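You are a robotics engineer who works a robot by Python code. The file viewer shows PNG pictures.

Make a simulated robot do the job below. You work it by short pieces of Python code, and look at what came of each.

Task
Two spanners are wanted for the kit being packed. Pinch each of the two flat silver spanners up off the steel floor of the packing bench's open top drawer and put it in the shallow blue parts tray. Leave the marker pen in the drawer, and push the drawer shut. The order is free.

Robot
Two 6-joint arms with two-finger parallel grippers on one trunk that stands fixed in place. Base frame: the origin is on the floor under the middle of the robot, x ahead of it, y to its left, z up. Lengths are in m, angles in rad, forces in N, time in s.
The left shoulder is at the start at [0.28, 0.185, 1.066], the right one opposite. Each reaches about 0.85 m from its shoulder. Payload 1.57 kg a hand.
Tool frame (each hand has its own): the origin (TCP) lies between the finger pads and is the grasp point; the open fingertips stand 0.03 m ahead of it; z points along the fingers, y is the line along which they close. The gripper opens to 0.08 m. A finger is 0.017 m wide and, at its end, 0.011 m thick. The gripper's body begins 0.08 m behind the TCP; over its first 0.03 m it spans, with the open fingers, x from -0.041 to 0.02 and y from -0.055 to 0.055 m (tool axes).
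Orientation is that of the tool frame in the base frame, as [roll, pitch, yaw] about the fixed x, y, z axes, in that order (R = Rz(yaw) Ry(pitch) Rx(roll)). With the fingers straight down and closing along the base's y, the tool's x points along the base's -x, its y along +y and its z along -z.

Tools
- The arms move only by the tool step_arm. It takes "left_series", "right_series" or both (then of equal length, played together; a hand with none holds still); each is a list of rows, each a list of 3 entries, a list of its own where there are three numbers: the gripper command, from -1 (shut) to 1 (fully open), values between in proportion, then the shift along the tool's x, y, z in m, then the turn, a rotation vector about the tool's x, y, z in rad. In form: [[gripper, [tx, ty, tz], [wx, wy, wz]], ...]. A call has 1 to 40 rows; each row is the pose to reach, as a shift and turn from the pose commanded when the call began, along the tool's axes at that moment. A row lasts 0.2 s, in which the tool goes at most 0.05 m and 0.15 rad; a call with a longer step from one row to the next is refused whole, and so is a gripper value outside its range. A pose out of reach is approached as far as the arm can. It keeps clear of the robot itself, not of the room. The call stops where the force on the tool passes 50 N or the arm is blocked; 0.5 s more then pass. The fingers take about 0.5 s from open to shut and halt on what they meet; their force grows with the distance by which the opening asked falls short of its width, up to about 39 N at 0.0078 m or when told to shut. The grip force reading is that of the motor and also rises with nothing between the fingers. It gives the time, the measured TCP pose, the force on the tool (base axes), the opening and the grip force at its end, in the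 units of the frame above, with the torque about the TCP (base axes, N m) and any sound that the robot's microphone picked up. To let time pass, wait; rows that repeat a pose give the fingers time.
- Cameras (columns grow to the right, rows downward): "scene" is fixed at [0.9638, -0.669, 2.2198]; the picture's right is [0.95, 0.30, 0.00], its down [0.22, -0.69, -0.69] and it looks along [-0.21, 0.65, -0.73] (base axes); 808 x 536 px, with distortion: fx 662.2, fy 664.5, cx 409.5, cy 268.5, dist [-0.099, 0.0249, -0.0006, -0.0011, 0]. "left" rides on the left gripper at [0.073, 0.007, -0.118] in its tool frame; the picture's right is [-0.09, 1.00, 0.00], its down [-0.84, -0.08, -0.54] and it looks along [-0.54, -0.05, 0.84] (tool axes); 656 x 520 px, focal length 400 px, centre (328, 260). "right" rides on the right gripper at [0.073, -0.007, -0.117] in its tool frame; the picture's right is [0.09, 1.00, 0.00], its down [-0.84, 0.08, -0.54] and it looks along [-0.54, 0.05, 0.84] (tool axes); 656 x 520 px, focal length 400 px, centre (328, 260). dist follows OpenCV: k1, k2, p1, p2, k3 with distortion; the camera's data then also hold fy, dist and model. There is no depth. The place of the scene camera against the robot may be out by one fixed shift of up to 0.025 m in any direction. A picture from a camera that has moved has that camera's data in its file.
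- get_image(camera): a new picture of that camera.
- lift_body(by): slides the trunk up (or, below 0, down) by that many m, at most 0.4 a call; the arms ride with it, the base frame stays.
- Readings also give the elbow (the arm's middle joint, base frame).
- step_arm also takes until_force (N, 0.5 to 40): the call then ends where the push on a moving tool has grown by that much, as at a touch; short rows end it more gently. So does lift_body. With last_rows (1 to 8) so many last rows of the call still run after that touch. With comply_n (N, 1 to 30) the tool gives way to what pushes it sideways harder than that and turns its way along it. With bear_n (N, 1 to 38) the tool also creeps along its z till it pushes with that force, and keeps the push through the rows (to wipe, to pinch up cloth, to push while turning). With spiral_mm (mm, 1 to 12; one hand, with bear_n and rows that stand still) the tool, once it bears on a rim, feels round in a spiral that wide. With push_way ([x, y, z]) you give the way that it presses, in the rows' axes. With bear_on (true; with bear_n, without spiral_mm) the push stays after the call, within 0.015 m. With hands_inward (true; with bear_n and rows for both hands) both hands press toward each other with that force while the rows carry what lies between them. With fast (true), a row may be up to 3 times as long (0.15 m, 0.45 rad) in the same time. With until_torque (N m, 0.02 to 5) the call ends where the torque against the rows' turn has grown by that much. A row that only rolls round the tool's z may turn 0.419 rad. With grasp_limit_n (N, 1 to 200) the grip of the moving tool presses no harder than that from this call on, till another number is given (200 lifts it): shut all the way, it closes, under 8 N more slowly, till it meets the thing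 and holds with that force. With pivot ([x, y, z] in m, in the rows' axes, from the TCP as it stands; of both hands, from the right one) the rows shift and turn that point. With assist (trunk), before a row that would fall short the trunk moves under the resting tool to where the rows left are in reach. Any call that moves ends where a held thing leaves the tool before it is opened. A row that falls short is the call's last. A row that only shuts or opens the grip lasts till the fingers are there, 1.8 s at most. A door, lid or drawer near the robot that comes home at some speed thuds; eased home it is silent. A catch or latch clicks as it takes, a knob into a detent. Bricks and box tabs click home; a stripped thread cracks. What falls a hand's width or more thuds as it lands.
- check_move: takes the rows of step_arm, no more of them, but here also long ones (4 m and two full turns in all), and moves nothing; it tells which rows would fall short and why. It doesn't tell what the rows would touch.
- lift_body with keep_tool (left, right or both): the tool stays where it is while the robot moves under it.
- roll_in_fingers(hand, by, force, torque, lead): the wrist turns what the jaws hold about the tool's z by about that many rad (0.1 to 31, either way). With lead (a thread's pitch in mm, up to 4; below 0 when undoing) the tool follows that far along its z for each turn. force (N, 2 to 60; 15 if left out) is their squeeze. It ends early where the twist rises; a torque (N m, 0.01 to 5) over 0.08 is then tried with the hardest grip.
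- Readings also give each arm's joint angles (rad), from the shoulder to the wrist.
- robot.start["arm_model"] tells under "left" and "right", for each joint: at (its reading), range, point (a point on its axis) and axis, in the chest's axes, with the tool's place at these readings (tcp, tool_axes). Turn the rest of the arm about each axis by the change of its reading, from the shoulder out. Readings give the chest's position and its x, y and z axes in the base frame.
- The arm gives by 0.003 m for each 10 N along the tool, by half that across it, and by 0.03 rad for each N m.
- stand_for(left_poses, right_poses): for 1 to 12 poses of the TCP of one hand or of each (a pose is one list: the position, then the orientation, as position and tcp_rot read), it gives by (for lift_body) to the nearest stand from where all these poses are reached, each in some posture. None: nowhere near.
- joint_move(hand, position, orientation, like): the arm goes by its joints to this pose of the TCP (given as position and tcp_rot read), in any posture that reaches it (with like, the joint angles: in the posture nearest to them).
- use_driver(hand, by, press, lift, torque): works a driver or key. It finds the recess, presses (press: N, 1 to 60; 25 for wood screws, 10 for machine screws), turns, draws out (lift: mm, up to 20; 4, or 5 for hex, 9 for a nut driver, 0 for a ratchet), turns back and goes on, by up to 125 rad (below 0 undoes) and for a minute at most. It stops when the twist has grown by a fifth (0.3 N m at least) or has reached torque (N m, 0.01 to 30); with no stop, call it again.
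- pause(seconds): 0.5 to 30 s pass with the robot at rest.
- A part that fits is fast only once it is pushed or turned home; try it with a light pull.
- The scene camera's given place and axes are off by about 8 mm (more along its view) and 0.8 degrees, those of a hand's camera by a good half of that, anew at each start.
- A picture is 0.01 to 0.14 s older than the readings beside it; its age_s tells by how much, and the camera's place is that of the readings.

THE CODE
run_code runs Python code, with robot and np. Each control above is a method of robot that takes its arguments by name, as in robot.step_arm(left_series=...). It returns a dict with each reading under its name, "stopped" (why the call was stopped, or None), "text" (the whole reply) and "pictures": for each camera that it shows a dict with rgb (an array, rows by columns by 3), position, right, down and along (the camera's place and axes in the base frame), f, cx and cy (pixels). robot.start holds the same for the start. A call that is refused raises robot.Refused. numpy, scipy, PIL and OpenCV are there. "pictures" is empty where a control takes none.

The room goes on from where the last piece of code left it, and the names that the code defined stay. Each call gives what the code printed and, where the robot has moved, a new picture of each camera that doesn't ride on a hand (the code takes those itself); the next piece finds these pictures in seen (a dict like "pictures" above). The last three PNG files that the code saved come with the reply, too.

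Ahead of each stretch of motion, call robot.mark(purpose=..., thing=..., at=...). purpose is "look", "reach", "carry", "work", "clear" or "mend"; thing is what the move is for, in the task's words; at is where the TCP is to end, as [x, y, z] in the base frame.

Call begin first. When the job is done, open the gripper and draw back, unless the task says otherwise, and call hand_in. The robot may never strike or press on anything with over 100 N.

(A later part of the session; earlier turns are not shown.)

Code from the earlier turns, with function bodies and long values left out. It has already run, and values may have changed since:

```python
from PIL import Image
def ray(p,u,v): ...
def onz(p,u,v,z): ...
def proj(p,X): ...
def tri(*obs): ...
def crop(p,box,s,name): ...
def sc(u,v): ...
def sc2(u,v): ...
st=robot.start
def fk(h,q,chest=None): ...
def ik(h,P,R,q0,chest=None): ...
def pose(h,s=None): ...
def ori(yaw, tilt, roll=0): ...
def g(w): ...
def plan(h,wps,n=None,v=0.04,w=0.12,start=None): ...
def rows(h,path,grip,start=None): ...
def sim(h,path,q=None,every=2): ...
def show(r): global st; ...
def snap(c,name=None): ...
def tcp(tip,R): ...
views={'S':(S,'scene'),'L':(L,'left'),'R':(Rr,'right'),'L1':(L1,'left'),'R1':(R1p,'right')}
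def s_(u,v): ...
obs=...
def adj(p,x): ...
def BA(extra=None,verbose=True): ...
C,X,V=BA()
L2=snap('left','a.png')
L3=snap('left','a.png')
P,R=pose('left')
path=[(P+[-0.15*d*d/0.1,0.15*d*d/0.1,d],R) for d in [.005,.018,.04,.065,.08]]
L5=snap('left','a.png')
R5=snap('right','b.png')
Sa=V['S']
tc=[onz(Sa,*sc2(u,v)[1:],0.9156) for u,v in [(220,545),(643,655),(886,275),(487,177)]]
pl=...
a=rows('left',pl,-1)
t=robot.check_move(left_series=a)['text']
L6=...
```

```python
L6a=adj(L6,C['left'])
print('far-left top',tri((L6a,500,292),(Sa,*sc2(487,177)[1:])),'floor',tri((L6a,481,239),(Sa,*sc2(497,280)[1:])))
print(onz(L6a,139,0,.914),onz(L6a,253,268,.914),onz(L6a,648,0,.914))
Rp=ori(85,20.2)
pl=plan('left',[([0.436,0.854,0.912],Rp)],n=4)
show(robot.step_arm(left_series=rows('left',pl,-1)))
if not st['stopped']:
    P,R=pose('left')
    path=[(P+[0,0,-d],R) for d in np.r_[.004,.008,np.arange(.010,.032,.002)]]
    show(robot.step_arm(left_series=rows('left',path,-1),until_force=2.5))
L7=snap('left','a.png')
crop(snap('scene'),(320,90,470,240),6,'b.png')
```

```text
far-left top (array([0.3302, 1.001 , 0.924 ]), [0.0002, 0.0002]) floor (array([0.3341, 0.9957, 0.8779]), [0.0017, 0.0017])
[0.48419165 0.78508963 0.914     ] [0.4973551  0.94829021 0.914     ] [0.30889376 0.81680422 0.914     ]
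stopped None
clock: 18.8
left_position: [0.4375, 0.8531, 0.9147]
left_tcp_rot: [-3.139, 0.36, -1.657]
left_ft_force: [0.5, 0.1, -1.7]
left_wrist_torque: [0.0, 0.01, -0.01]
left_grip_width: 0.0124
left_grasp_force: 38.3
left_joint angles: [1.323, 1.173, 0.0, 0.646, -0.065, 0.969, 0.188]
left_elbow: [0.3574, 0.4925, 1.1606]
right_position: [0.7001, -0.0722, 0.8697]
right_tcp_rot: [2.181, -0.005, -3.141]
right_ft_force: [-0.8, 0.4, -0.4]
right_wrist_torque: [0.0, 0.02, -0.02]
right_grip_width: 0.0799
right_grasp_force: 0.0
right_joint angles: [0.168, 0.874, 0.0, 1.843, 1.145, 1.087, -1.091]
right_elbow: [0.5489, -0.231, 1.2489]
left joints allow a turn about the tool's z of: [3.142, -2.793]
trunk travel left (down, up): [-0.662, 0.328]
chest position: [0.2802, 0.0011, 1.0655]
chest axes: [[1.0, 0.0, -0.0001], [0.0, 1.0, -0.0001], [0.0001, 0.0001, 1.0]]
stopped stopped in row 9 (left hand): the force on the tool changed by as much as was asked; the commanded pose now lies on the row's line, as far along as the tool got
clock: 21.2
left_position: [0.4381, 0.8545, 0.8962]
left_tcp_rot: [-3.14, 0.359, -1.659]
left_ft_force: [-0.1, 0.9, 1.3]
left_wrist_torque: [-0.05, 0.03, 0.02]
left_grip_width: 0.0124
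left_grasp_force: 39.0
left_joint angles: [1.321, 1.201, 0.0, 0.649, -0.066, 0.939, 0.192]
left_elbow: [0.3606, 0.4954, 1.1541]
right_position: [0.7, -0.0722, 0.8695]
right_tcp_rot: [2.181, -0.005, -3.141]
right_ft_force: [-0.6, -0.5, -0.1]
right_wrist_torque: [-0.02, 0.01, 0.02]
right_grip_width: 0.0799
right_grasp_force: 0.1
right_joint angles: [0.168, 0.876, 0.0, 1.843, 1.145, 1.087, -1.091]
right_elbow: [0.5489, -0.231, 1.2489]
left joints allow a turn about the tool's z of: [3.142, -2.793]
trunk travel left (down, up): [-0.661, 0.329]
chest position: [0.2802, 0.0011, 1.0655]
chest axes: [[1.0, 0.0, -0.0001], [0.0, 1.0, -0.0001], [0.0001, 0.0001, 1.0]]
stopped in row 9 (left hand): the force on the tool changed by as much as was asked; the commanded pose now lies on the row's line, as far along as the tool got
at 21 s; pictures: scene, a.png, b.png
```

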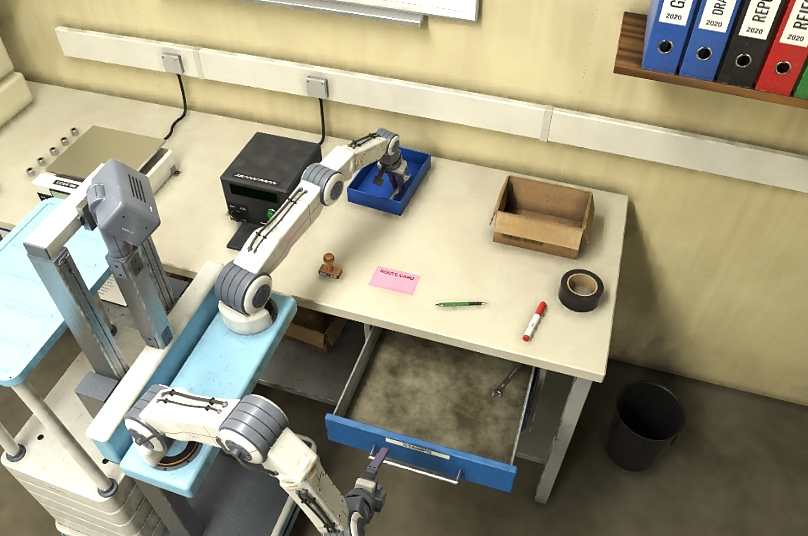

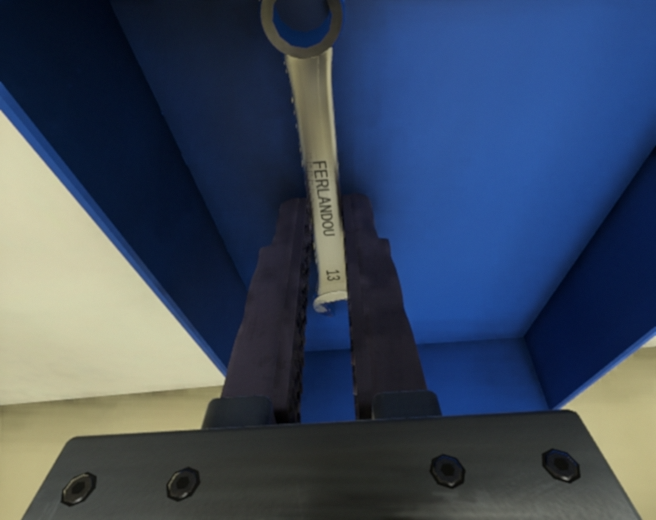

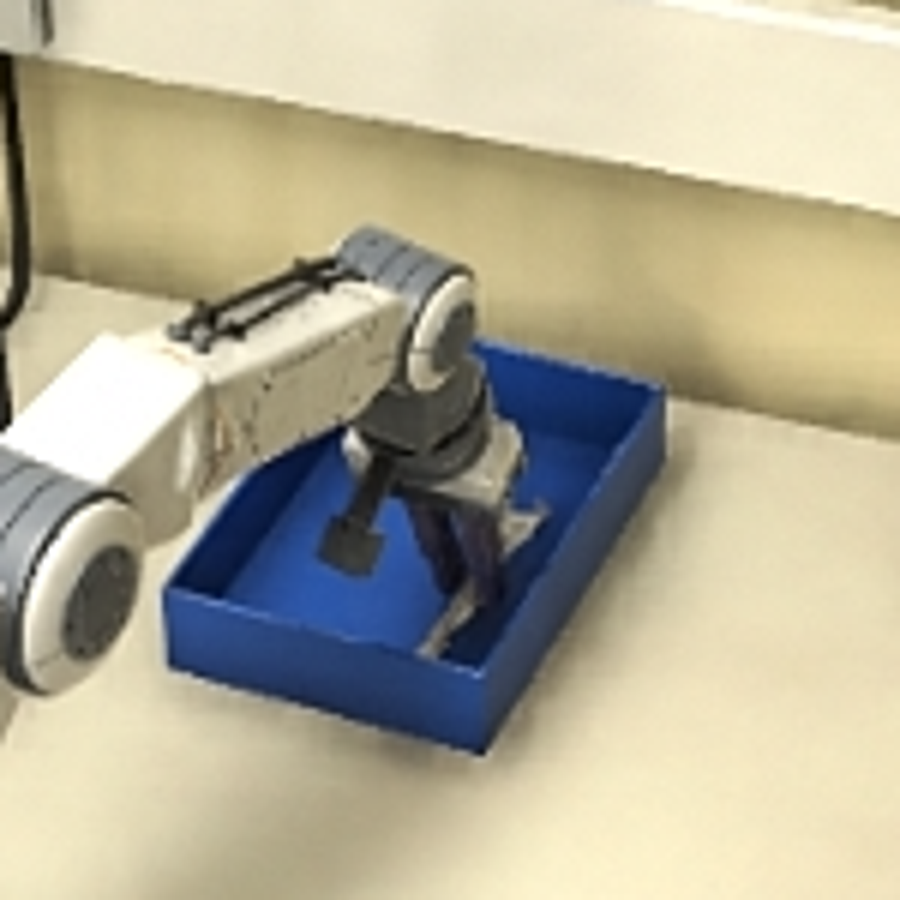

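```python
views.update({'L2':(L2,'left'),'L3':(L3,'left'),'L5':(L5,'left'),'L7':(L7,'left'),'L6':(L6,'left')})
obs['cfloor'].update({'L2':(344,341),'L3':(345,370)})
obs['s1head'].update({'L2':(337,271),'L3':(337,305)})
obs['s2jawA']={'L1':(536+225/9-.5,110+405/9-.5),'L5':(617,125),'R1':(340+290/9-.5,170+485/9-.5),'S':(470+270/12-.5,345+612/12-.5)}
obs['s2jawB']={'L1':(536+217/9-.5,110+540/9-.5),'L5':(616,148),'R1':(340+277/9-.5,170+585/9-.5),'S':(470+350/12-.5,345+630/12-.5)}
obs['trayfl']={'S':sc2(487,177)[1:],'L6':(500,292),'L7':(553,413)}
obs['trayflb']={'S':sc2(497,280)[1:],'L6':(481,239),'L7':(524,337)}
def ex(X,V): return [(X['cfloor'][2]-0.701)/.002,(X['s1head'][2]-0.7045)/.0015,(X['s2head'][2]-0.7045)/.0015,(X['s2jawA'][2]-0.7045)/.0015,(X['s2jawB'][2]-0.7045)/.0015,(X['trayflb'][2]-.8654)/.002]+[(X[k][2]-.862)/.002 for k in ('card1','card2','tcorner','trayb')]
C,X,V=BA(ex)
R7=snap('right'); R7a=adj(R7,C['right'])
crop(R7,(360,0,560,260),5,'a.png')
im=R7['rgb'][190:260,360:440].astype(float); im=np.clip((im/255)**0.5*400,0,255).astype('uint8'); Image.fromarray(im).resize((1120,980),Image.BICUBIC).save('b.png')
Sa=V['S']
for u,v in [(392,485),(480,378),(600,235)]: print('S',onz(Sa,470+u/12-.5,345+v/12-.5,.7045))
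for u,v in [(740,375),(1070,325)]: print('L1',onz(V['L1'],536+u/9-.5,110+v/9-.5,.7045))
for u,v in [(408,510),(490,515),(640,505)]: print('R1',onz(V['R1'],340+u/9-.5,170+v/9-.5,.7045))
for u,v in [(1222,458),(700,333),(210,215)]: print('edge',onz(Sa,*s_(u,v),.862).round(3))
for u,v in [(780,0),(1022,1160)]: print('edge L',onz(V['L'],40+u/4,130+v/4,.862).round(3))
```

```text
scene [ 0.0007  0.0058 -0.0049  0.0003 -0.0011 -0.0043]
left [ 0.0019  0.0003 -0.0048 -0.0036  0.0014 -0.0107]
right [ 0.0011  0.0002 -0.0033  0.0056  0.0005 -0.0021]
pentip [0.8144 0.4857 0.8666] {'S': [0.8, -0.3], 'L': [-0.3, 0.0], 'R': [0.1, -0.3]}
penend [0.6839 0.4371 0.8657] {'S': [0.4, 0.2], 'L': [-0.1, -0.2], 'R': [0.1, -0.2], 'R1': [0.1, 0.2]}
mcap [0.9562 0.5275 0.8735] {'S': [-0.5, -0.4], 'L': [0.5, 0.8], 'R': [-0.3, -0.8], 'R1': [-0.1, 0.3]}
s1ring [0.7319 0.1835 0.7081] {'S': [0.1, 0.3], 'R': [0.4, -0.1], 'L1': [-0.1, 0.1]}
s1head [0.8732 0.1271 0.7045] {'R': [-0.2, 0.5], 'L1': [0.6, -0.2], 'L2': [-1.8, -2.6], 'L3': [0.4, 1.4]}
s2head [0.896  0.3218 0.7043] {'S': [0.8, -0.2], 'L1': [-0.2, -0.1], 'R1': [0.4, -0.1]}
hl [0.6401 0.0272 0.736 ] {'R1': [-0.1, 0.4], 'R': [-0.1, -1.7], 'S': [-0.1, -0.8]}
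hr [0.8609 0.0293 0.7356] {'R1': [-0.1, 0.1], 'R': [-0.0, -0.2], 'S': [0.2, -0.3]}
cfloor [0.9703 0.0883 0.7016] {'L1': [-0.4, -0.2], 'R': [-1.5, -0.1], 'L2': [-0.1, -1.1], 'L3': [1.1, 1.0]}
ctop [0.9714 0.0856 0.7853] {'L1': [0.5, 0.2], 'R': [-0.8, -0.9]}
tcorner [1.1448 0.353  0.8617] {'S': [-1.0, -0.4], 'R': [0.5, 0.1], 'R1': [-0.6, 0.8]}
tcornerlow [1.1452 0.3531 0.8245] {'S': [-1.0, 0.0], 'R': [0.5, 0.5], 'R1': [-0.5, 0.3]}
ftr [0.99   0.0656 0.7972] {'S': [0.8, 0.3], 'R': [1.5, 1.6], 'R1': [0.2, -0.2], 'L1': [-3.1, -0.3]}
ftl [0.5122 0.0586 0.7985] {'S': [-0.9, 0.1], 'L': [0.2, 0.3]}
trayb [0.4792 0.7477 0.8615] {'S': [-0.1, -0.5], 'L': [-0.1, 0.0]}
trayt [0.479  0.7479 0.9146] {'S': [-0.2, 0.3], 'L': [0.1, 0.1]}
card1 [0.6127 0.526  0.8633] {'S': [0.3, 0.5], 'L': [0.1, -0.2]}
card2 [0.6131 0.4516 0.862 ] {'S': [-0.4, 0.3], 'L': [0.2, 0.2]}
s2jawA [0.885  0.3085 0.704 ] {'L1': [-4.0, -1.6], 'L5': [0.9, 0.8], 'R1': [0.2, -0.1], 'S': [0.2, 0.6]}
s2jawB [0.9033 0.3091 0.7041] {'L1': [-1.5, -0.3], 'L5': [0.9, 0.5], 'R1': [0.1, -0.5], 'S': [0.2, 0.6]}
trayfl [0.3236 1.0143 0.9162] {'S': [0.3, -0.2], 'L6': [0.1, -0.1], 'L7': [-0.0, 0.0]}
trayflb [0.3261 1.0119 0.8663] {'S': [-0.1, -0.3], 'L6': [-0.2, 0.2], 'L7': [0.1, -0.3]}
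S [0.90289039 0.3509517  0.7045    ]
S [0.91579947 0.38538815 0.7045    ]
S [0.93406767 0.43275454 0.7045    ]
L1 [0.90488855 0.35086168 0.7045    ]
L1 [0.91204352 0.37570777 0.7045    ]
R1 [0.90728152 0.35575425 0.7045    ]
R1 [0.92238955 0.39344621 0.7045    ]
R1 [0.94945194 0.47188871 0.7045    ]
edge [1.147 0.352 0.862]
edge [0.814 0.347 0.862]
edge [0.481 0.342 0.862]
edge L [0.441 0.348 0.862]
edge L [0.99  0.35  0.862]
at 21 s; pictures: a.png, b.png
```

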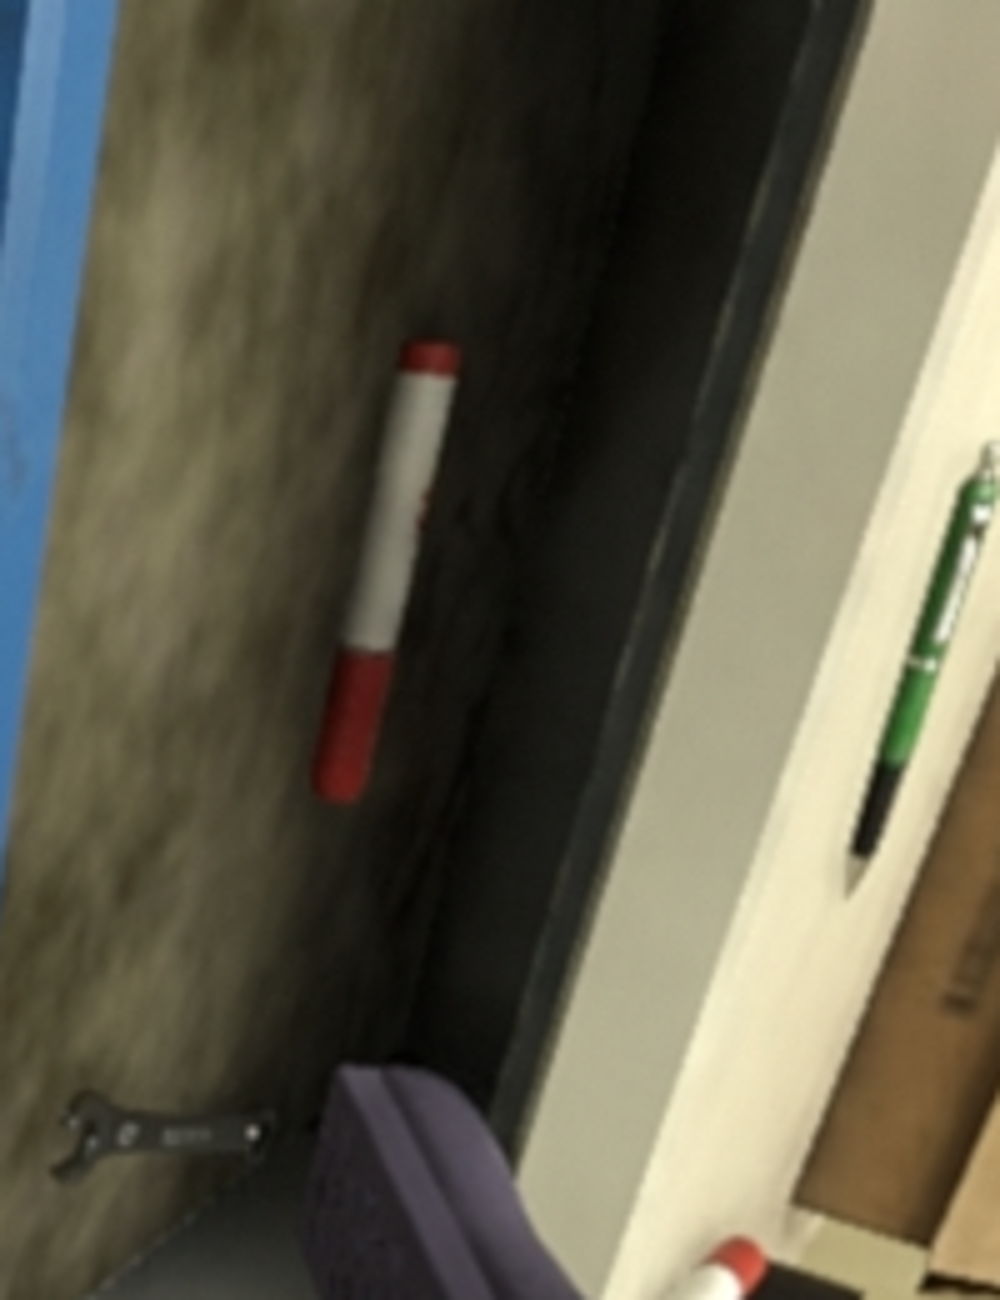

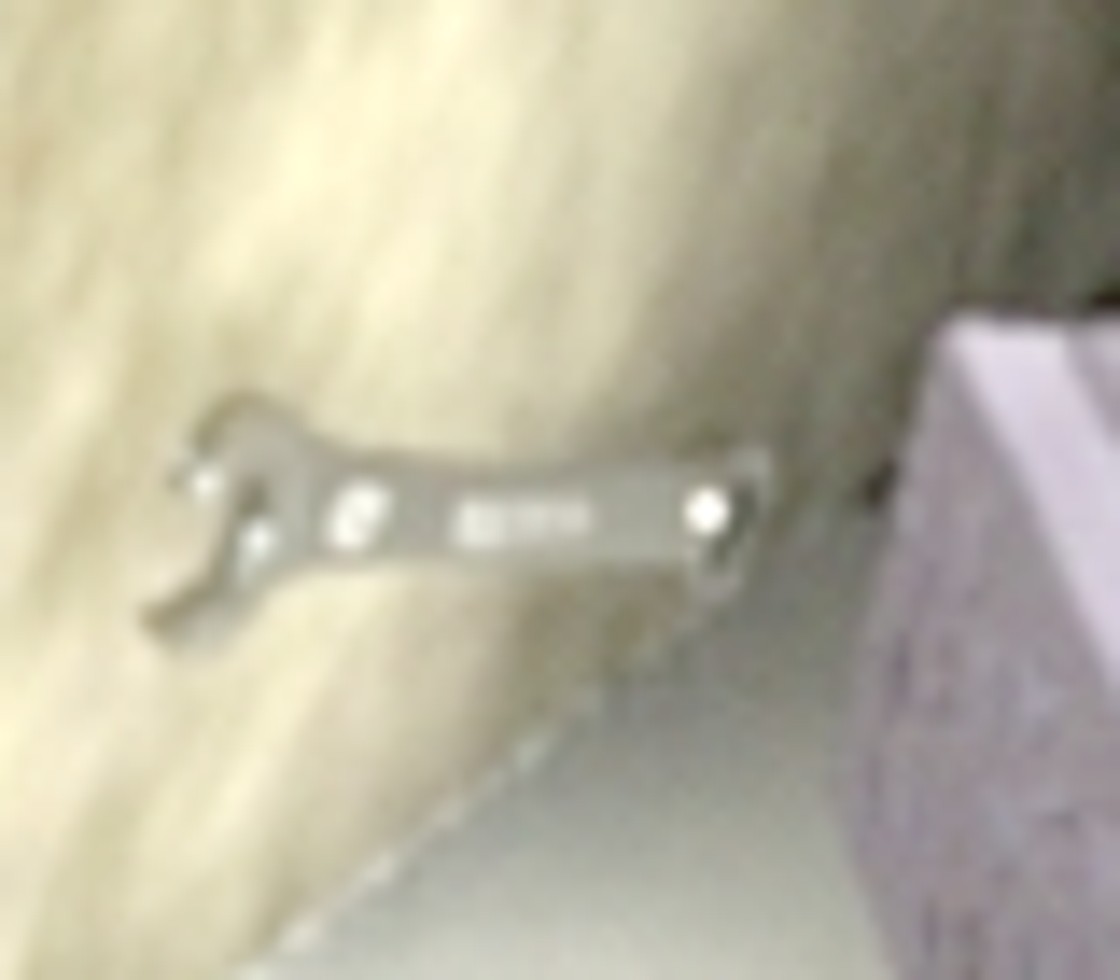

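```python
def boxpts(x,y,z,s=0.006):
    gx,gy,gz=[np.linspace(a,b,max(2,int((b-a)/s)+1)) for a,b in (x,y,z)]
    G=np.array(np.meshgrid(gx,gy,gz)).reshape(3,-1).T
    m=np.zeros(len(G),bool)
    for i,(a,b) in enumerate((x,y,z)): m|=np.isclose(G[:,i],a)|np.isclose(G[:,i],b)
    return G[m]
def cyl(r,z0,z1): return np.array([[r*np.cos(t),r*np.sin(t),z] for t in np.linspace(0,6.28,30) for z in np.linspace(z0,z1,12)])
parts={'fing':boxpts((-.0085,.0085),(-.033,.033),(-.08,.028)),'body':boxpts((-.02,.02),(-.055,.055),(-.13,-.08)),'side':boxpts((-.041,-.02),(-.04,.04),(-.128,-.08)),
 'cyl':np.r_[cyl(.04,-.18,-.13),cyl(.047,-.27,-.18)],'cam':boxpts((.058,.108),(-.02,.03),(-.16,-.11))}
OB={'bench':((-.5,1.145),(.347,1.06),(.824,.863)),'rail':((.5,1.0),(.365,.9),(.795,.83)),'rwall':((.966,.975),(.08,.6),(.7,.787)),'lwall':((.525,.535),(.08,.6),(.7,.787)),'front':((.51,.99),(.06,.088),(.69,.799)),
 'stamp':((.38,.48),(.42,.5),(.86,.96)),'traynear':((.30,.485),(.745,.765),(.86,.917)),'dev':((-.05,.24),(.55,.87),(.86,1.03))}
def clear(P,R,extra=None):
    out=[]
    pp=dict(parts); 
    if extra is not None: pp['held']=extra
    for pn,pts in pp.items():
        W=P+pts@R.T
        for on,b in OB.items():
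            b=np.array(b); d=np.linalg.norm(np.maximum(0,np.maximum(b[:,0]-W,W-b[:,1])),axis=1).min(); out.append((round(float(d),3),pn,on))
    return sorted(out)[:2]
h2=np.array([np.cos(np.radians(70)),np.sin(np.radians(70)),0])
def gp(y0,tilt,yaw=70,x0=None,zf=0.6996):
    R=ori(yaw,tilt); c=np.array([0.904+(y0-0.351)*0.364 if x0 is None else x0,y0,zf+0.002])
    return c-R@[.0065,0,.0282],R
for tilt in (35,40,43,46,50):
    for y0 in (.365,.375,.385): print(tilt,y0,clear(*gp(y0,tilt)))
for u,v in [(680,460),(565,900)]:
    o,d=ray(R7a,360+u/5,v/5); print('rail lower edge if y=.37/.39',[ (o+d*(y-o[1])/d[1]).round(3) for y in (.37,.39)])
print('back',onz(R7a,360+540/5,500/5,.70),'marker',onz(R7a,446,70,.709),onz(R7a,428,158,.709))
```

```text
35 0.365 [(0.0, 'side', 'bench'), (0.008, 'side', 'rail')]
35 0.375 [(0.0, 'side', 'bench'), (0.0, 'side', 'rail')]
35 0.385 [(0.0, 'body', 'bench'), (0.0, 'body', 'rail')]
40 0.365 [(0.005, 'side', 'bench'), (0.017, 'side', 'rail')]
40 0.375 [(0.0, 'side', 'bench'), (0.007, 'side', 'rail')]
40 0.385 [(0.0, 'side', 'bench'), (0.0, 'side', 'rail')]
43 0.365 [(0.011, 'side', 'bench'), (0.022, 'fing', 'rwall')]
43 0.375 [(0.003, 'side', 'bench'), (0.013, 'side', 'rail')]
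43 0.385 [(0.0, 'side', 'bench'), (0.003, 'side', 'rail')]
46 0.365 [(0.017, 'side', 'bench'), (0.022, 'fing', 'rwall')]
46 0.375 [(0.01, 'side', 'bench'), (0.018, 'side', 'rail')]
46 0.385 [(0.003, 'side', 'bench'), (0.008, 'side', 'rail')]
50 0.365 [(0.023, 'fing', 'rwall'), (0.024, 'side', 'bench')]
50 0.375 [(0.017, 'side', 'bench'), (0.019, 'fing', 'rwall')]
50 0.385 [(0.011, 'side', 'bench'), (0.015, 'fing', 'rwall')]
rail lower edge if y=.37/.39 [array([0.691, 0.37 , 0.808]), array([0.694, 0.39 , 0.804])]
rail lower edge if y=.37/.39 [array([0.802, 0.37 , 0.812]), array([0.809, 0.39 , 0.808])]
back [0.74671925 0.64064145 0.7       ] marker [0.68545969 0.45990151 0.709     ] [0.81972369 0.46899549 0.709     ]
at 21 s; pictures: none, as the robot has not moved
```

```python
T2=47
Pg,Rg=gp(.366,T2); print(Pg,clear(Pg,Rg))
def sim2(h,path,q=None,extra=None,every=1):
    q=st[h+'_joint angles'] if q is None else q
    for i,(P,R) in enumerate(path):
        q,e=ik(h,P,R,q)
        if i%every==0 or i==len(path)-1: print(i,P.round(3),q.round(2),round(e,4),clear(P,R,extra)[0])
    return q
P,R=pose('left')
win=[(P+[0,-.012,.085],ori(85,22)),([0.58,0.68,1.02],ori(78,25)),([0.76,0.42,1.0],ori(70,30)),([0.85,0.28,0.90],ori(70,38)),([0.878,0.265,0.79],ori(70,42))]
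pin=plan('left',win,v=0.04)
q=sim2('left',pin)
p2=plan('left',[(Pg+[0,0,.008]-.004*h2,Rg)],start=pin[-1],n=6)
q=sim2('left',p2,q)
c=Pg+Rg@[.0065,0,.0282]
n2=np.array([-h2[1],h2[0],0])
held=(np.array([c+a*h2+b*n2+[0,0,z] for a in np.linspace(-.062,.125,20) for b in (-.014,.014) for z in (-.002,.008)])-Pg)@Rg
wout=[(Pg+[-.02,-.03,.015],ori(68,T2)),([0.83,0.265,0.775],ori(50,T2)),([0.80,0.22,0.85],ori(42,T2)),([0.78,0.25,0.95],ori(45,T2)),([0.70,0.48,1.01],ori(65,T2)),([0.54,0.70,1.01],ori(85,T2)),([0.385,0.83,0.975],ori(98,T2))]
po=plan('left',wout,start=(Pg,Rg),v=0.036)
q=sim2('left',po,q,held)
```

```text
[0.90392229 0.35078526 0.72558615] [(0.018, 'side', 'bench'), (0.022, 'fing', 'rwall')]
0 [0.438 0.854 0.908] [ 1.32  1.18  0.    0.65 -0.07  0.96  0.19] 0.0 (0.016, 'fing', 'bench')
1 [0.438 0.851 0.944] [ 1.32  1.12  0.    0.66 -0.07  1.    0.19] 0.0 (0.051, 'fing', 'bench')
2 [0.438 0.844 0.978] [ 1.31  1.04  0.    0.71 -0.07  1.02  0.2 ] 0.0 (0.085, 'fing', 'bench')
3 [0.443 0.832 0.991] [ 1.3   0.96  0.    0.83 -0.08  0.97  0.19] 0.0 (0.08, 'fing', 'traynear')
4 [0.463 0.809 1.001] [ 1.26  0.86  0.    0.98 -0.09  0.9   0.23] 0.0 (0.07, 'fing', 'traynear')
5 [0.491 0.778 1.009] [ 1.2   0.77  0.    1.14 -0.12  0.84  0.29] 0.0 (0.066, 'fing', 'traynear')
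6 [0.524 0.743 1.015] [ 1.12  0.69  0.    1.26 -0.16  0.79  0.38] 0.0 (0.07, 'fing', 'traynear')
7 [0.556 0.708 1.019] [ 1.03  0.63  0.    1.37 -0.21  0.75  0.47] 0.0 (0.087, 'fing', 'traynear')
8 [0.583 0.676 1.02 ] [ 0.95  0.58  0.    1.45 -0.26  0.72  0.57] 0.0 (0.115, 'fing', 'traynear')
9 [0.607 0.645 1.02 ] [ 0.87  0.54  0.    1.52 -0.31  0.7   0.67] 0.0 (0.128, 'fing', 'bench')
10 [0.63  0.613 1.019] [ 0.79  0.52  0.    1.57 -0.36  0.68  0.77] 0.0 (0.127, 'fing', 'bench')
11 [0.653 0.581 1.017] [ 0.71  0.5   0.    1.62 -0.42  0.67  0.88] 0.0 (0.125, 'fing', 'bench')
12 [0.675 0.548 1.015] [ 0.62  0.49  0.    1.65 -0.47  0.67  0.99] 0.0 (0.123, 'fing', 'bench')
13 [0.697 0.515 1.012] [ 0.53  0.48  0.    1.67 -0.53  0.68  1.1 ] 0.0 (0.12, 'fing', 'bench')
14 [0.718 0.483 1.008] [ 0.45  0.49  0.    1.67 -0.57  0.7   1.2 ] 0.0 (0.117, 'fing', 'bench')
15 [0.739 0.452 1.005] [ 0.36  0.51  0.    1.66 -0.6   0.72  1.29] 0.0 (0.113, 'fing', 'bench')
16 [0.759 0.421 1.   ] [ 0.29  0.54  0.    1.63 -0.63  0.75  1.36] 0.0 (0.109, 'fing', 'bench')
17 [0.779 0.389 0.991] [ 0.2   0.58  0.    1.61 -0.69  0.78  1.48] 0.0 (0.1, 'fing', 'bench')
18 [0.799 0.355 0.975] [ 0.11  0.64  0.    1.57 -0.75  0.81  1.61] 0.0 (0.084, 'fing', 'bench')
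19 [0.818 0.322 0.953] [ 0.03  0.72  0.    1.52 -0.8   0.83  1.72] 0.0 (0.063, 'fing', 'bench')
20 [0.835 0.296 0.928] [-0.03  0.81  0.    1.45 -0.84  0.86  1.81] 0.0 (0.048, 'fing', 'bench')
21 [0.849 0.28  0.901] [-0.07  0.9   0.    1.38 -0.88  0.87  1.88] 0.0 (0.039, 'fing', 'bench')
22 [0.861 0.273 0.87 ] [-0.09  0.99  0.    1.32 -0.92  0.87  1.94] 0.0 (0.04, 'fing', 'bench')
23 [0.87  0.267 0.832] [-0.1   1.11  0.    1.24 -0.97  0.87  2.01] 0.0 (0.046, 'fing', 'bench')
24 [0.876 0.265 0.801] [-0.11  1.2   0.    1.17 -1.    0.87  2.05] 0.0 (0.028, 'cam', 'front')
25 [0.878 0.265 0.79 ] [-0.11  1.23  0.    1.14 -1.01  0.87  2.06] 0.0 (0.02, 'cam', 'front')
0 [0.88  0.27  0.786] [-0.11  1.24  0.    1.13 -1.02  0.87  2.06] 0.0 (0.021, 'cam', 'front')
1 [0.884 0.286 0.776] [-0.08  1.28  0.    1.09 -1.05  0.86  2.06] 0.0 (0.023, 'cam', 'front')
2 [0.89  0.306 0.762] [-0.05  1.34  0.    1.03 -1.09  0.86  2.06] 0.0 (0.033, 'cam', 'front')
3 [0.896 0.327 0.748] [-0.02  1.4   0.    0.95 -1.12  0.85  2.05] 0.0 (0.03, 'fing', 'rwall')
4 [0.901 0.342 0.737] [ 0.    1.46  0.    0.88 -1.13  0.85  2.03] 0.0 (0.02, 'side', 'bench')
5 [0.903 0.347 0.734] [ 0.01  1.47  0.    0.86 -1.14  0.85  2.02] 0.0 (0.016, 'side', 'bench')
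0 [0.9   0.344 0.729] [ 0.01  1.47  0.    0.88 -1.16  0.84  2.05] 0.0 (0.004, 'held', 'rwall')
1 [0.886 0.323 0.739] [-0.03  1.38  0.    1.06 -1.22  0.82  2.16] 0.0 (0.015, 'held', 'rwall')
2 [0.865 0.3   0.751] [-0.06  1.26  0.    1.32 -1.41  0.74  2.34] 0.0 (0.022, 'held', 'rwall')
3 [0.844 0.28  0.763] [-0.09  1.16  0.    1.54 -1.63  0.69  2.52] 0.0 (0.024, 'cam', 'front')
4 [0.827 0.26  0.779] [-0.11  1.07  0.    1.71 -1.8   0.67  2.65] 0.0 (0.018, 'cam', 'front')
5 [0.814 0.238 0.806] [-0.16  0.97  0.    1.82 -1.83  0.67  2.67] 0.0 (0.016, 'held', 'rail')
6 [0.803 0.222 0.838] [-0.19  0.87  0.    1.91 -1.83  0.66  2.65] 0.0 (0.019, 'held', 'bench')
7 [0.795 0.222 0.871] [-0.19  0.76  0.    1.97 -1.79  0.65  2.58] 0.0 (0.019, 'held', 'bench')
8 [0.789 0.231 0.91 ] [-0.17  0.65  0.    2.   -1.68  0.63  2.45] 0.0 (0.023, 'held', 'bench')
9 [0.783 0.244 0.942] [-0.15  0.56  0.    2.02 -1.59  0.62  2.33] 0.0 (0.053, 'held', 'bench')
10 [0.775 0.26  0.959] [-0.12  0.51  0.    2.04 -1.54  0.63  2.28] 0.0 (0.07, 'held', 'bench')
11 [0.766 0.285 0.972] [-0.07  0.47  0.    2.05 -1.5   0.63  2.23] 0.0 (0.083, 'held', 'bench')
12 [0.756 0.317 0.984] [ 0.    0.44  0.    2.06 -1.48  0.62  2.18] 0.0 (0.095, 'fing', 'bench')
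13 [0.745 0.353 0.993] [ 0.09  0.41  0.    2.06 -1.47  0.6   2.13] 0.0 (0.105, 'fing', 'bench')
14 [0.733 0.391 1.001] [ 0.18  0.39  0.    2.06 -1.46  0.58  2.09] 0.0 (0.112, 'held', 'bench')
15 [0.721 0.429 1.007] [ 0.27  0.38  0.    2.04 -1.46  0.55  2.04] 0.0 (0.118, 'fing', 'bench')
16 [0.707 0.464 1.01 ] [ 0.35  0.39  0.    2.03 -1.46  0.53  2.01] 0.0 (0.121, 'fing', 'bench')
17 [0.692 0.495 1.01 ] [ 0.43  0.39  0.    2.01 -1.46  0.51  1.99] 0.0 (0.121, 'held', 'bench')
18 [0.675 0.526 1.01 ] [ 0.51  0.4   0.    2.   -1.47  0.49  1.98] 0.0 (0.121, 'held', 'bench')
19 [0.656 0.556 1.01 ] [ 0.58  0.41  0.    1.98 -1.48  0.47  1.96] 0.0 (0.109, 'cam', 'stamp')
20 [0.636 0.585 1.01 ] [ 0.66  0.42  0.    1.96 -1.48  0.45  1.93] 0.0 (0.097, 'cam', 'stamp')
21 [0.614 0.614 1.01 ] [ 0.74  0.44  0.    1.94 -1.47  0.43  1.9 ] 0.0 (0.083, 'cam', 'stamp')
22 [0.591 0.642 1.01 ] [ 0.81  0.46  0.    1.9  -1.46  0.41  1.86] 0.0 (0.07, 'cam', 'stamp')
23 [0.568 0.669 1.01 ] [ 0.88  0.48  0.    1.87 -1.43  0.4   1.82] 0.0 (0.062, 'cam', 'stamp')
24 [0.544 0.695 1.01 ] [ 0.95  0.5   0.    1.82 -1.4   0.38  1.76] 0.0 (0.067, 'cam', 'stamp')
25 [0.521 0.72  1.009] [ 1.01  0.53  0.    1.78 -1.36  0.37  1.7 ] 0.0 (0.067, 'fing', 'traynear')
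26 [0.495 0.744 1.005] [ 1.08  0.56  0.    1.73 -1.33  0.35  1.66] 0.0 (0.062, 'held', 'traynear')
27 [0.469 0.767 0.999] [ 1.14  0.6   0.    1.68 -1.31  0.34  1.62] 0.0 (0.056, 'held', 'traynear')
28 [0.442 0.789 0.992] [ 1.2   0.64  0.    1.63 -1.29  0.33  1.58] 0.0 (0.049, 'held', 'traynear')
29 [0.414 0.81  0.984] [ 1.25  0.69  0.    1.57 -1.25  0.32  1.53] 0.0 (0.041, 'held', 'traynear')
30 [0.392 0.825 0.977] [ 1.3   0.73  0.    1.52 -1.22  0.31  1.49] 0.0 (0.036, 'held', 'traynear')
31 [0.385 0.83  0.975] [ 1.31  0.74  0.    1.51 -1.21  0.31  1.47] 0.0 (0.037, 'held', 'traynear')
at 21 s; pictures: none, as the robot has not moved
```

```python
P,R=pose('left')
robot.mark(purpose='clear',thing='first spanner in the blue parts tray',at=(P+[0,-.012,.085]).tolist())
path=[(P+[0,0,.0005],R),(P+[0,0,.001],R),(P+[0,0,.002],R)]+plan('left',[(P+[0,-.012,.085],ori(85,22))],n=4)
a=rows('left',path,g(0.034)); a[0][0]=g(0.026)
show(robot.step_arm(left_series=a))
L8=snap('left','a.png')
```

```text
stopped None
clock: 23.5
left_position: [0.4379, 0.8447, 0.9792]
left_tcp_rot: [-3.137, 0.379, -1.657]
left_ft_force: [0.0, -0.2, -0.8]
left_wrist_torque: [-0.03, 0.0, 0.04]
left_grip_width: 0.0343
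left_grasp_force: 0.0
left_joint angles: [1.316, 1.037, 0.0, 0.709, -0.066, 1.023, 0.192]
left_elbow: [0.3558, 0.4745, 1.2015]
right_position: [0.7, -0.0722, 0.8696]
right_tcp_rot: [2.181, -0.005, -3.141]
right_ft_force: [-0.2, -0.3, -0.1]
right_wrist_torque: [0.03, -0.01, 0.02]
right_grip_width: 0.0799
right_grasp_force: 0.0
right_joint angles: [0.168, 0.874, 0.0, 1.843, 1.145, 1.087, -1.091]
right_elbow: [0.5489, -0.231, 1.2489]
left joints allow a turn about the tool's z of: [3.142, -2.793]
trunk travel left (down, up): [-0.661, 0.329]
chest position: [0.2802, 0.0011, 1.0655]
chest axes: [[1.0, 0.0, -0.0001], [0.0, 1.0, -0.0001], [0.0001, 0.0001, 1.0]]
at 23 s; pictures: scene, a.png
```

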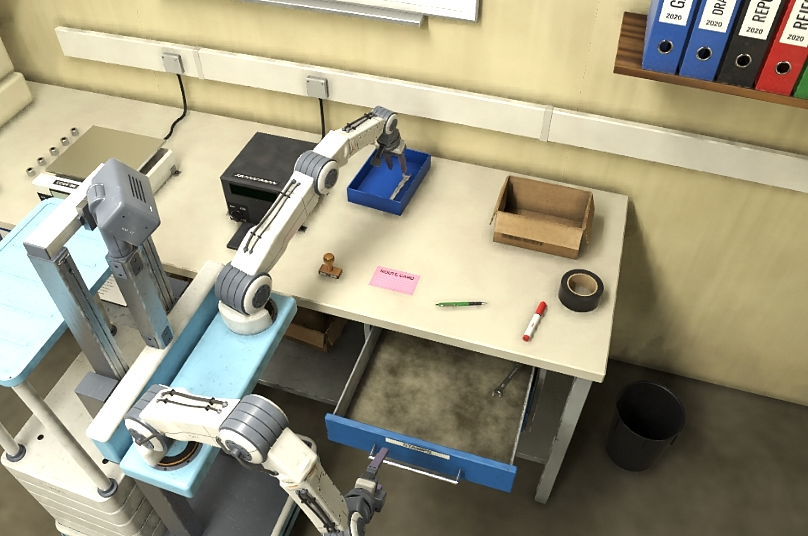

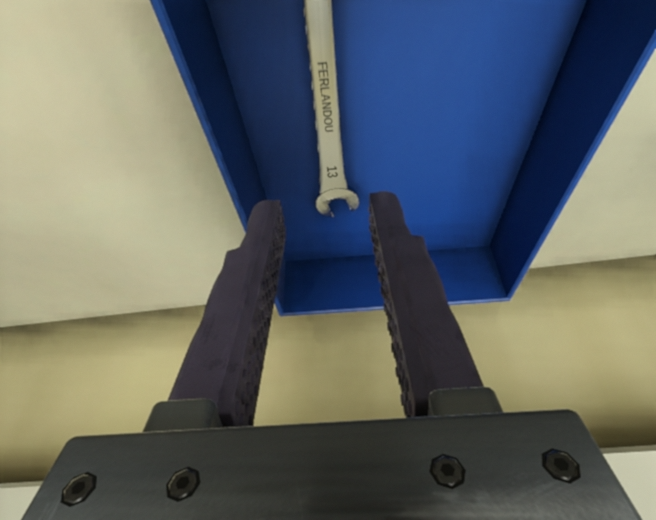

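```python
win=[([0.58,0.68,1.02],ori(78,25)),([0.76,0.41,1.0],ori(70,30)),([0.85,0.275,0.905],ori(70,36)),([0.879,0.282,0.785],ori(70,42))]
pin=plan('left',win,v=0.04)
print(min(clear(*p)[0] for p in pin))
a=rows('left',pin,g(0.034))
t=robot.check_move(left_series=a)['text'];print(t)
robot.mark(purpose='reach',thing='second flat silver spanner, under the bench edge',at=Pg.tolist())
if 'every row' in t:
    show(robot.step_arm(left_series=a))
    L9=snap('left','a.png'); R9=snap('right','b.png')
```

```text
(0.03, 'cam', 'front')
every row is in reach
stopped None
clock: 29.0
left_position: [0.8817, 0.2813, 0.7825]
left_tcp_rot: [3.139, 0.732, -1.922]
left_ft_force: [0.5, -0.1, 0.1]
left_wrist_torque: [0.0, 0.03, 0.0]
left_grip_width: 0.0343
left_grasp_force: 0.1
left_joint angles: [-0.082, 1.26, 0.0, 1.11, -1.025, 0.857, 2.04]
left_elbow: [0.6007, 0.1582, 1.1329]
right_position: [0.7001, -0.0722, 0.8696]
right_tcp_rot: [2.181, -0.005, -3.141]
right_ft_force: [0.5, 0.5, 0.2]
right_wrist_torque: [0.02, -0.01, 0.02]
right_grip_width: 0.0799
right_grasp_force: 0.1
right_joint angles: [0.168, 0.874, 0.0, 1.843, 1.145, 1.087, -1.091]
right_elbow: [0.5489, -0.231, 1.2489]
left joints allow a turn about the tool's z of: [5.061, -0.873]
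trunk travel left (down, up): [-0.661, 0.329]
chest position: [0.2802, 0.001, 1.0655]
chest axes: [[1.0, 0.0, -0.0001], [0.0, 1.0, 0.0], [0.0001, 0.0, 1.0]]
at 29 s; pictures: scene, a.png, b.png
```

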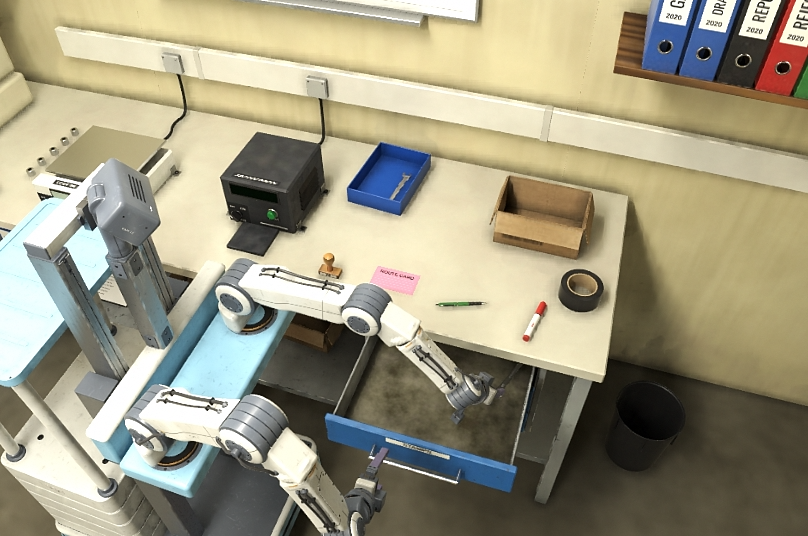

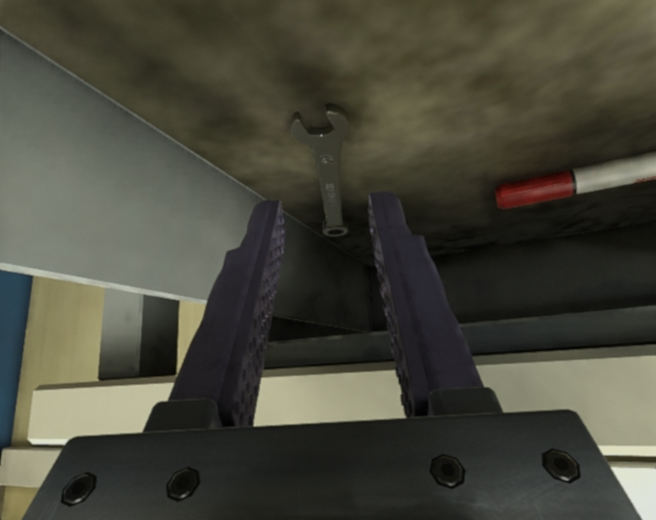

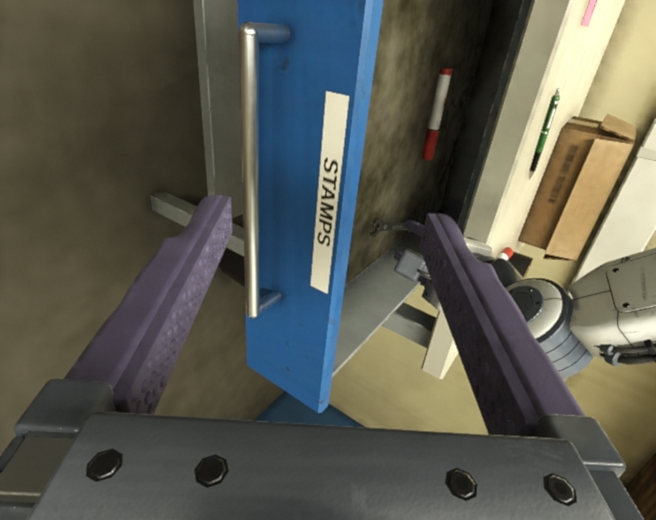

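```python
L9a=adj(L9,C['left'])
for n,(u,v) in dict(jawA=(329,108),jawB=(297,117),throat=(320,135),num=(327,160),txt=(331,195),ring=(335,232)).items(): print(n,onz(L9a,u,v,.705 if n!='ring' else .708).round(4))
print(tri((L9a,327,160),(V['L1'],536+740/9-.5,110+375/9-.5),(V['S'],470+392/12-.5,345+485/12-.5)))
for n,(u,v) in dict(low1=(270,377),low2=(395,368),low3=(600,357),rail1=(275,341),rail2=(600,311),railtop=(275,368),top1=(100,440),top2=(620,444)).items():
    o,d=ray(L9a,u,v); print(n,[(o+d*(y-o[1])/d[1]).round(3) for y in (.345,.35,.37,.39)])
print('wall',onz(L9a,0,27,.70),onz(L9a,260,195,.70))
crop(L9,(250,80,410,260),6,'a.png')
print(Pg+Rg@[.0065,0,.0282])
```

```text
jawA [0.8865 0.3088 0.705 ]
jawB [0.9031 0.3079 0.705 ]
throat [0.8997 0.3274 0.705 ]
num [0.9071 0.3532 0.705 ]
txt [0.9246 0.3999 0.705 ]
ring [0.95   0.4676 0.708 ]
(array([0.9039, 0.3497, 0.7066]), [0.0018, 0.001, 0.0009])
low1 [array([0.943, 0.345, 0.826]), array([0.946, 0.35 , 0.826]), array([0.959, 0.37 , 0.827]), array([0.971, 0.39 , 0.827])]
low2 [array([0.876, 0.345, 0.825]), array([0.877, 0.35 , 0.825]), array([0.882, 0.37 , 0.825]), array([0.887, 0.39 , 0.825])]
low3 [array([0.794, 0.345, 0.825]), array([0.793, 0.35 , 0.825]), array([0.79 , 0.37 , 0.825]), array([0.786, 0.39 , 0.825])]
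rail1 [array([0.94 , 0.345, 0.808]), array([0.943, 0.35 , 0.808]), array([0.955, 0.37 , 0.806]), array([0.967, 0.39 , 0.804])]
rail2 [array([0.791, 0.345, 0.807]), array([0.79 , 0.35 , 0.807]), array([0.786, 0.37 , 0.805]), array([0.782, 0.39 , 0.803])]
railtop [array([0.94 , 0.345, 0.822]), array([0.943, 0.35 , 0.822]), array([0.955, 0.37 , 0.822]), array([0.967, 0.39 , 0.822])]
top1 [array([1.067, 0.345, 0.859]), array([1.073, 0.35 , 0.86 ]), array([1.098, 0.37 , 0.864]), array([1.124, 0.39 , 0.868])]
top2 [array([0.794, 0.345, 0.856]), array([0.793, 0.35 , 0.857]), array([0.79, 0.37, 0.86]), array([0.786, 0.39 , 0.864])]
wall [0.97467495 0.21803689 0.7       ] [0.97346422 0.38398472 0.7       ]
[0.90946 0.366   0.7016 ]
at 29 s; pictures: a.png
```

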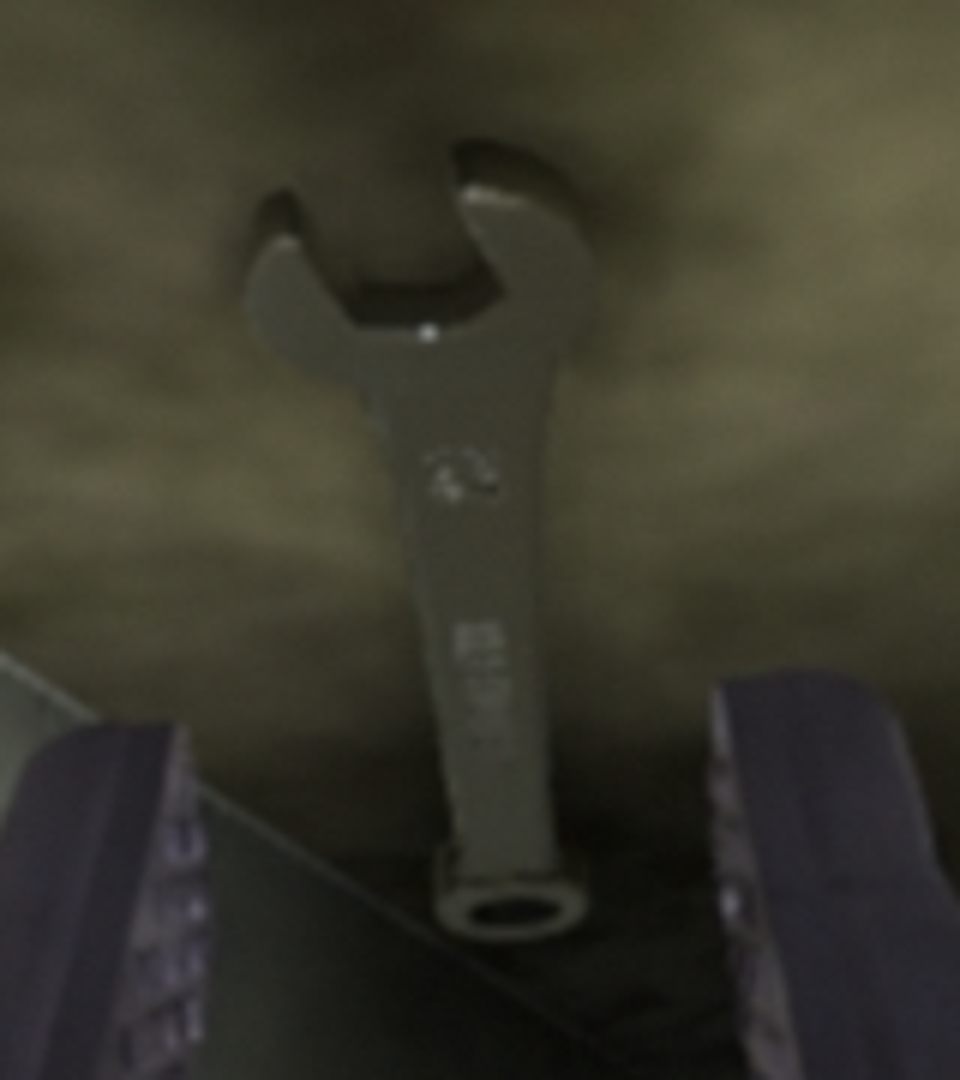

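```python
T2=48
OB['rwall']=((.97,.978),(.08,.6),(.7,.787)); OB['rail']=((.5,1.0),(.365,.9),(.803,.83))
Pg,Rg=gp(.371,T2,69.8,.9130); print(Pg,clear(Pg,Rg))
p2=plan('left',[(Pg+[0,0,.011]-.008*h2,Rg)],n=5)
print([clear(*p)[0] for p in p2])
show(robot.step_arm(left_series=rows('left',p2,g(0.034))))
L10=snap('left','a.png'); crop(snap('scene'),(420,320,570,440),7,'b.png')
L10a=adj(L10,C['left'])
print([proj(L10a,x).round() for x in ([.9071,.3532,.705],[.9246,.3999,.705],[.95,.4676,.708])])
```

```text
[0.90726552 0.35541413 0.72529992] [(0.016, 'side', 'bench'), (0.023, 'fing', 'rwall')]
[(0.028, 'cam', 'front'), (0.032, 'cam', 'front'), (0.033, 'fing', 'rwall'), (0.02, 'side', 'bench'), (0.016, 'side', 'bench')]
stopped None
clock: 30.4
left_position: [0.9015, 0.3477, 0.7372]
left_tcp_rot: [3.141, 0.836, -1.917]
left_ft_force: [0.2, 0.8, -1.3]
left_wrist_torque: [0.02, 0.03, 0.03]
left_grip_width: 0.0343
left_grasp_force: 0.1
left_joint angles: [0.01, 1.478, 0.0, 0.846, -1.148, 0.867, 2.028]
left_elbow: [0.6119, 0.1883, 1.0602]
right_position: [0.7001, -0.0723, 0.8697]
right_tcp_rot: [2.181, -0.005, -3.141]
right_ft_force: [-0.2, -0.2, -0.1]
right_wrist_torque: [-0.04, -0.02, 0.02]
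right_grip_width: 0.0799
right_grasp_force: 0.2
right_joint angles: [0.168, 0.874, 0.0, 1.843, 1.145, 1.087, -1.091]
right_elbow: [0.5489, -0.231, 1.2489]
left joints allow a turn about the tool's z of: [5.061, -0.873]
trunk travel left (down, up): [-0.661, 0.329]
chest position: [0.2802, 0.001, 1.0655]
chest axes: [[1.0, -0.0001, -0.0001], [0.0001, 1.0, 0.0], [0.0001, 0.0, 1.0]]
[array([313., 174.]), array([321., 210.]), array([328., 244.])]
at 30 s; pictures: scene, a.png, b.png
```

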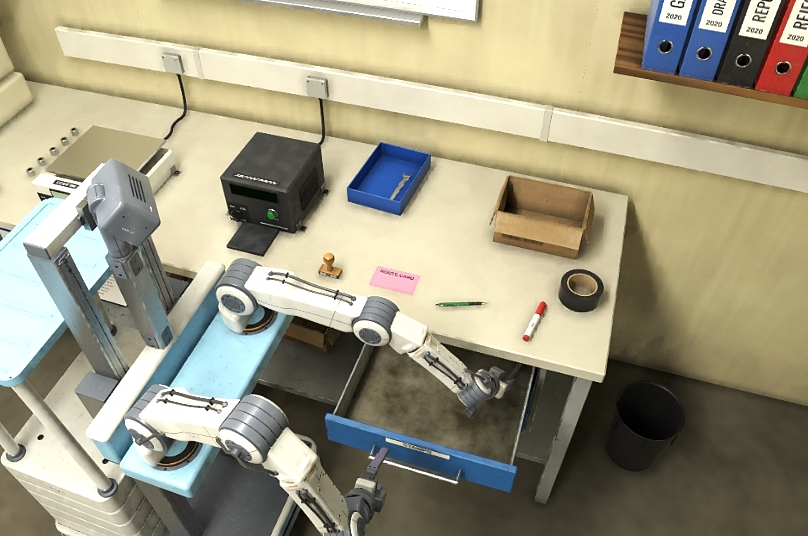

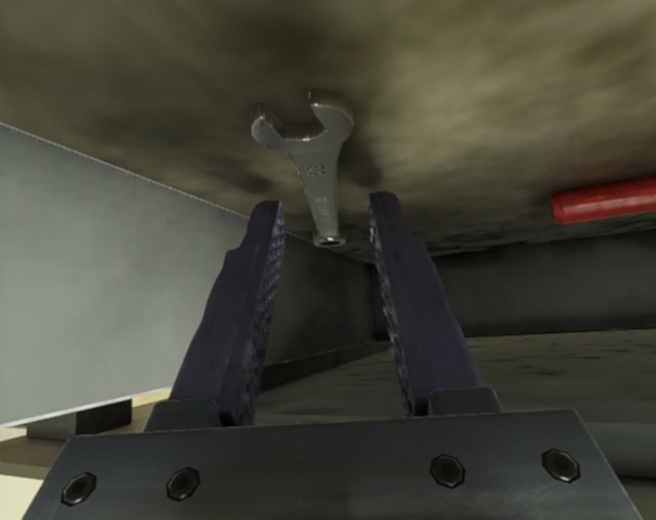

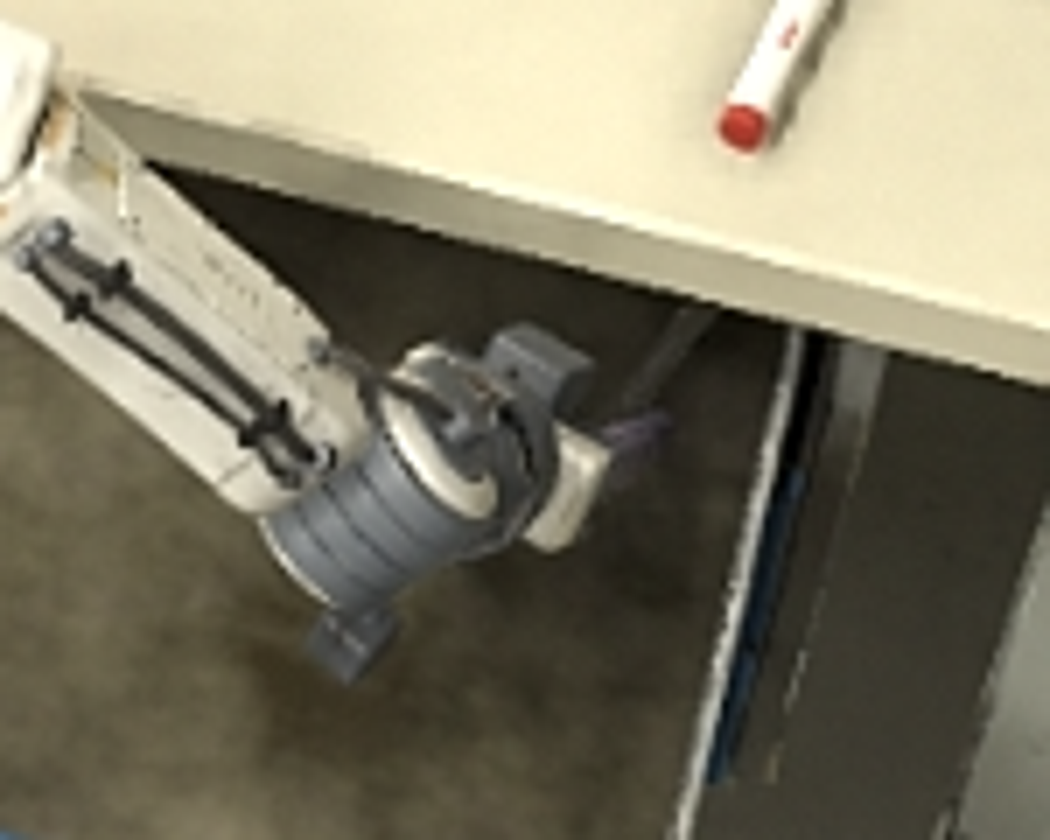

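```python
P,R=pose('left')
off=0.011*h2-0.0012*n2
path=[(P+off*f+[0,0,-d],R) for f,d in [(.35,.002),(.7,.004),(1,.006),(1,.008),(1,.0095),(1,.011),(1,.0125),(1,.014),(1,.0155),(1,.017),(1,.0185)]]
show(robot.step_arm(left_series=rows('left',path,g(0.034)),until_force=3))
L11=snap('left','a.png'); crop(snap('scene'),(420,320,570,440),7,'b.png')
```

```text
stopped stopped in row 9 (left hand): the force on the tool changed by as much as was asked; the commanded pose now lies on the row's line, as far along as the tool got
clock: 32.7
left_position: [0.9084, 0.3583, 0.7268]
left_tcp_rot: [3.141, 0.838, -1.917]
left_ft_force: [1.6, 0.4, 1.5]
left_wrist_torque: [0.01, -0.02, -0.01]
left_grip_width: 0.0345
left_grasp_force: 0.1
left_joint angles: [0.028, 1.538, 0.0, 0.75, -1.129, 0.871, 1.979]
left_elbow: [0.6082, 0.1931, 1.044]
right_position: [0.7, -0.0722, 0.8695]
right_tcp_rot: [2.181, -0.005, -3.141]
right_ft_force: [0.6, -0.8, 0.4]
right_wrist_torque: [0.01, -0.01, 0.0]
right_grip_width: 0.0799
right_grasp_force: 0.0
right_joint angles: [0.168, 0.874, 0.0, 1.843, 1.145, 1.087, -1.091]
right_elbow: [0.5489, -0.231, 1.2489]
left joints allow a turn about the tool's z of: [4.887, -1.047]
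trunk travel left (down, up): [-0.662, 0.328]
chest position: [0.2802, 0.001, 1.0655]
chest axes: [[1.0, 0.0, -0.0001], [0.0, 1.0, 0.0], [0.0001, 0.0, 1.0]]
stopped in row 9 (left hand): the force on the tool changed by as much as was asked; the commanded pose now lies on the row's line, as far along as the tool got
at 33 s; pictures: scene, a.png, b.png
```

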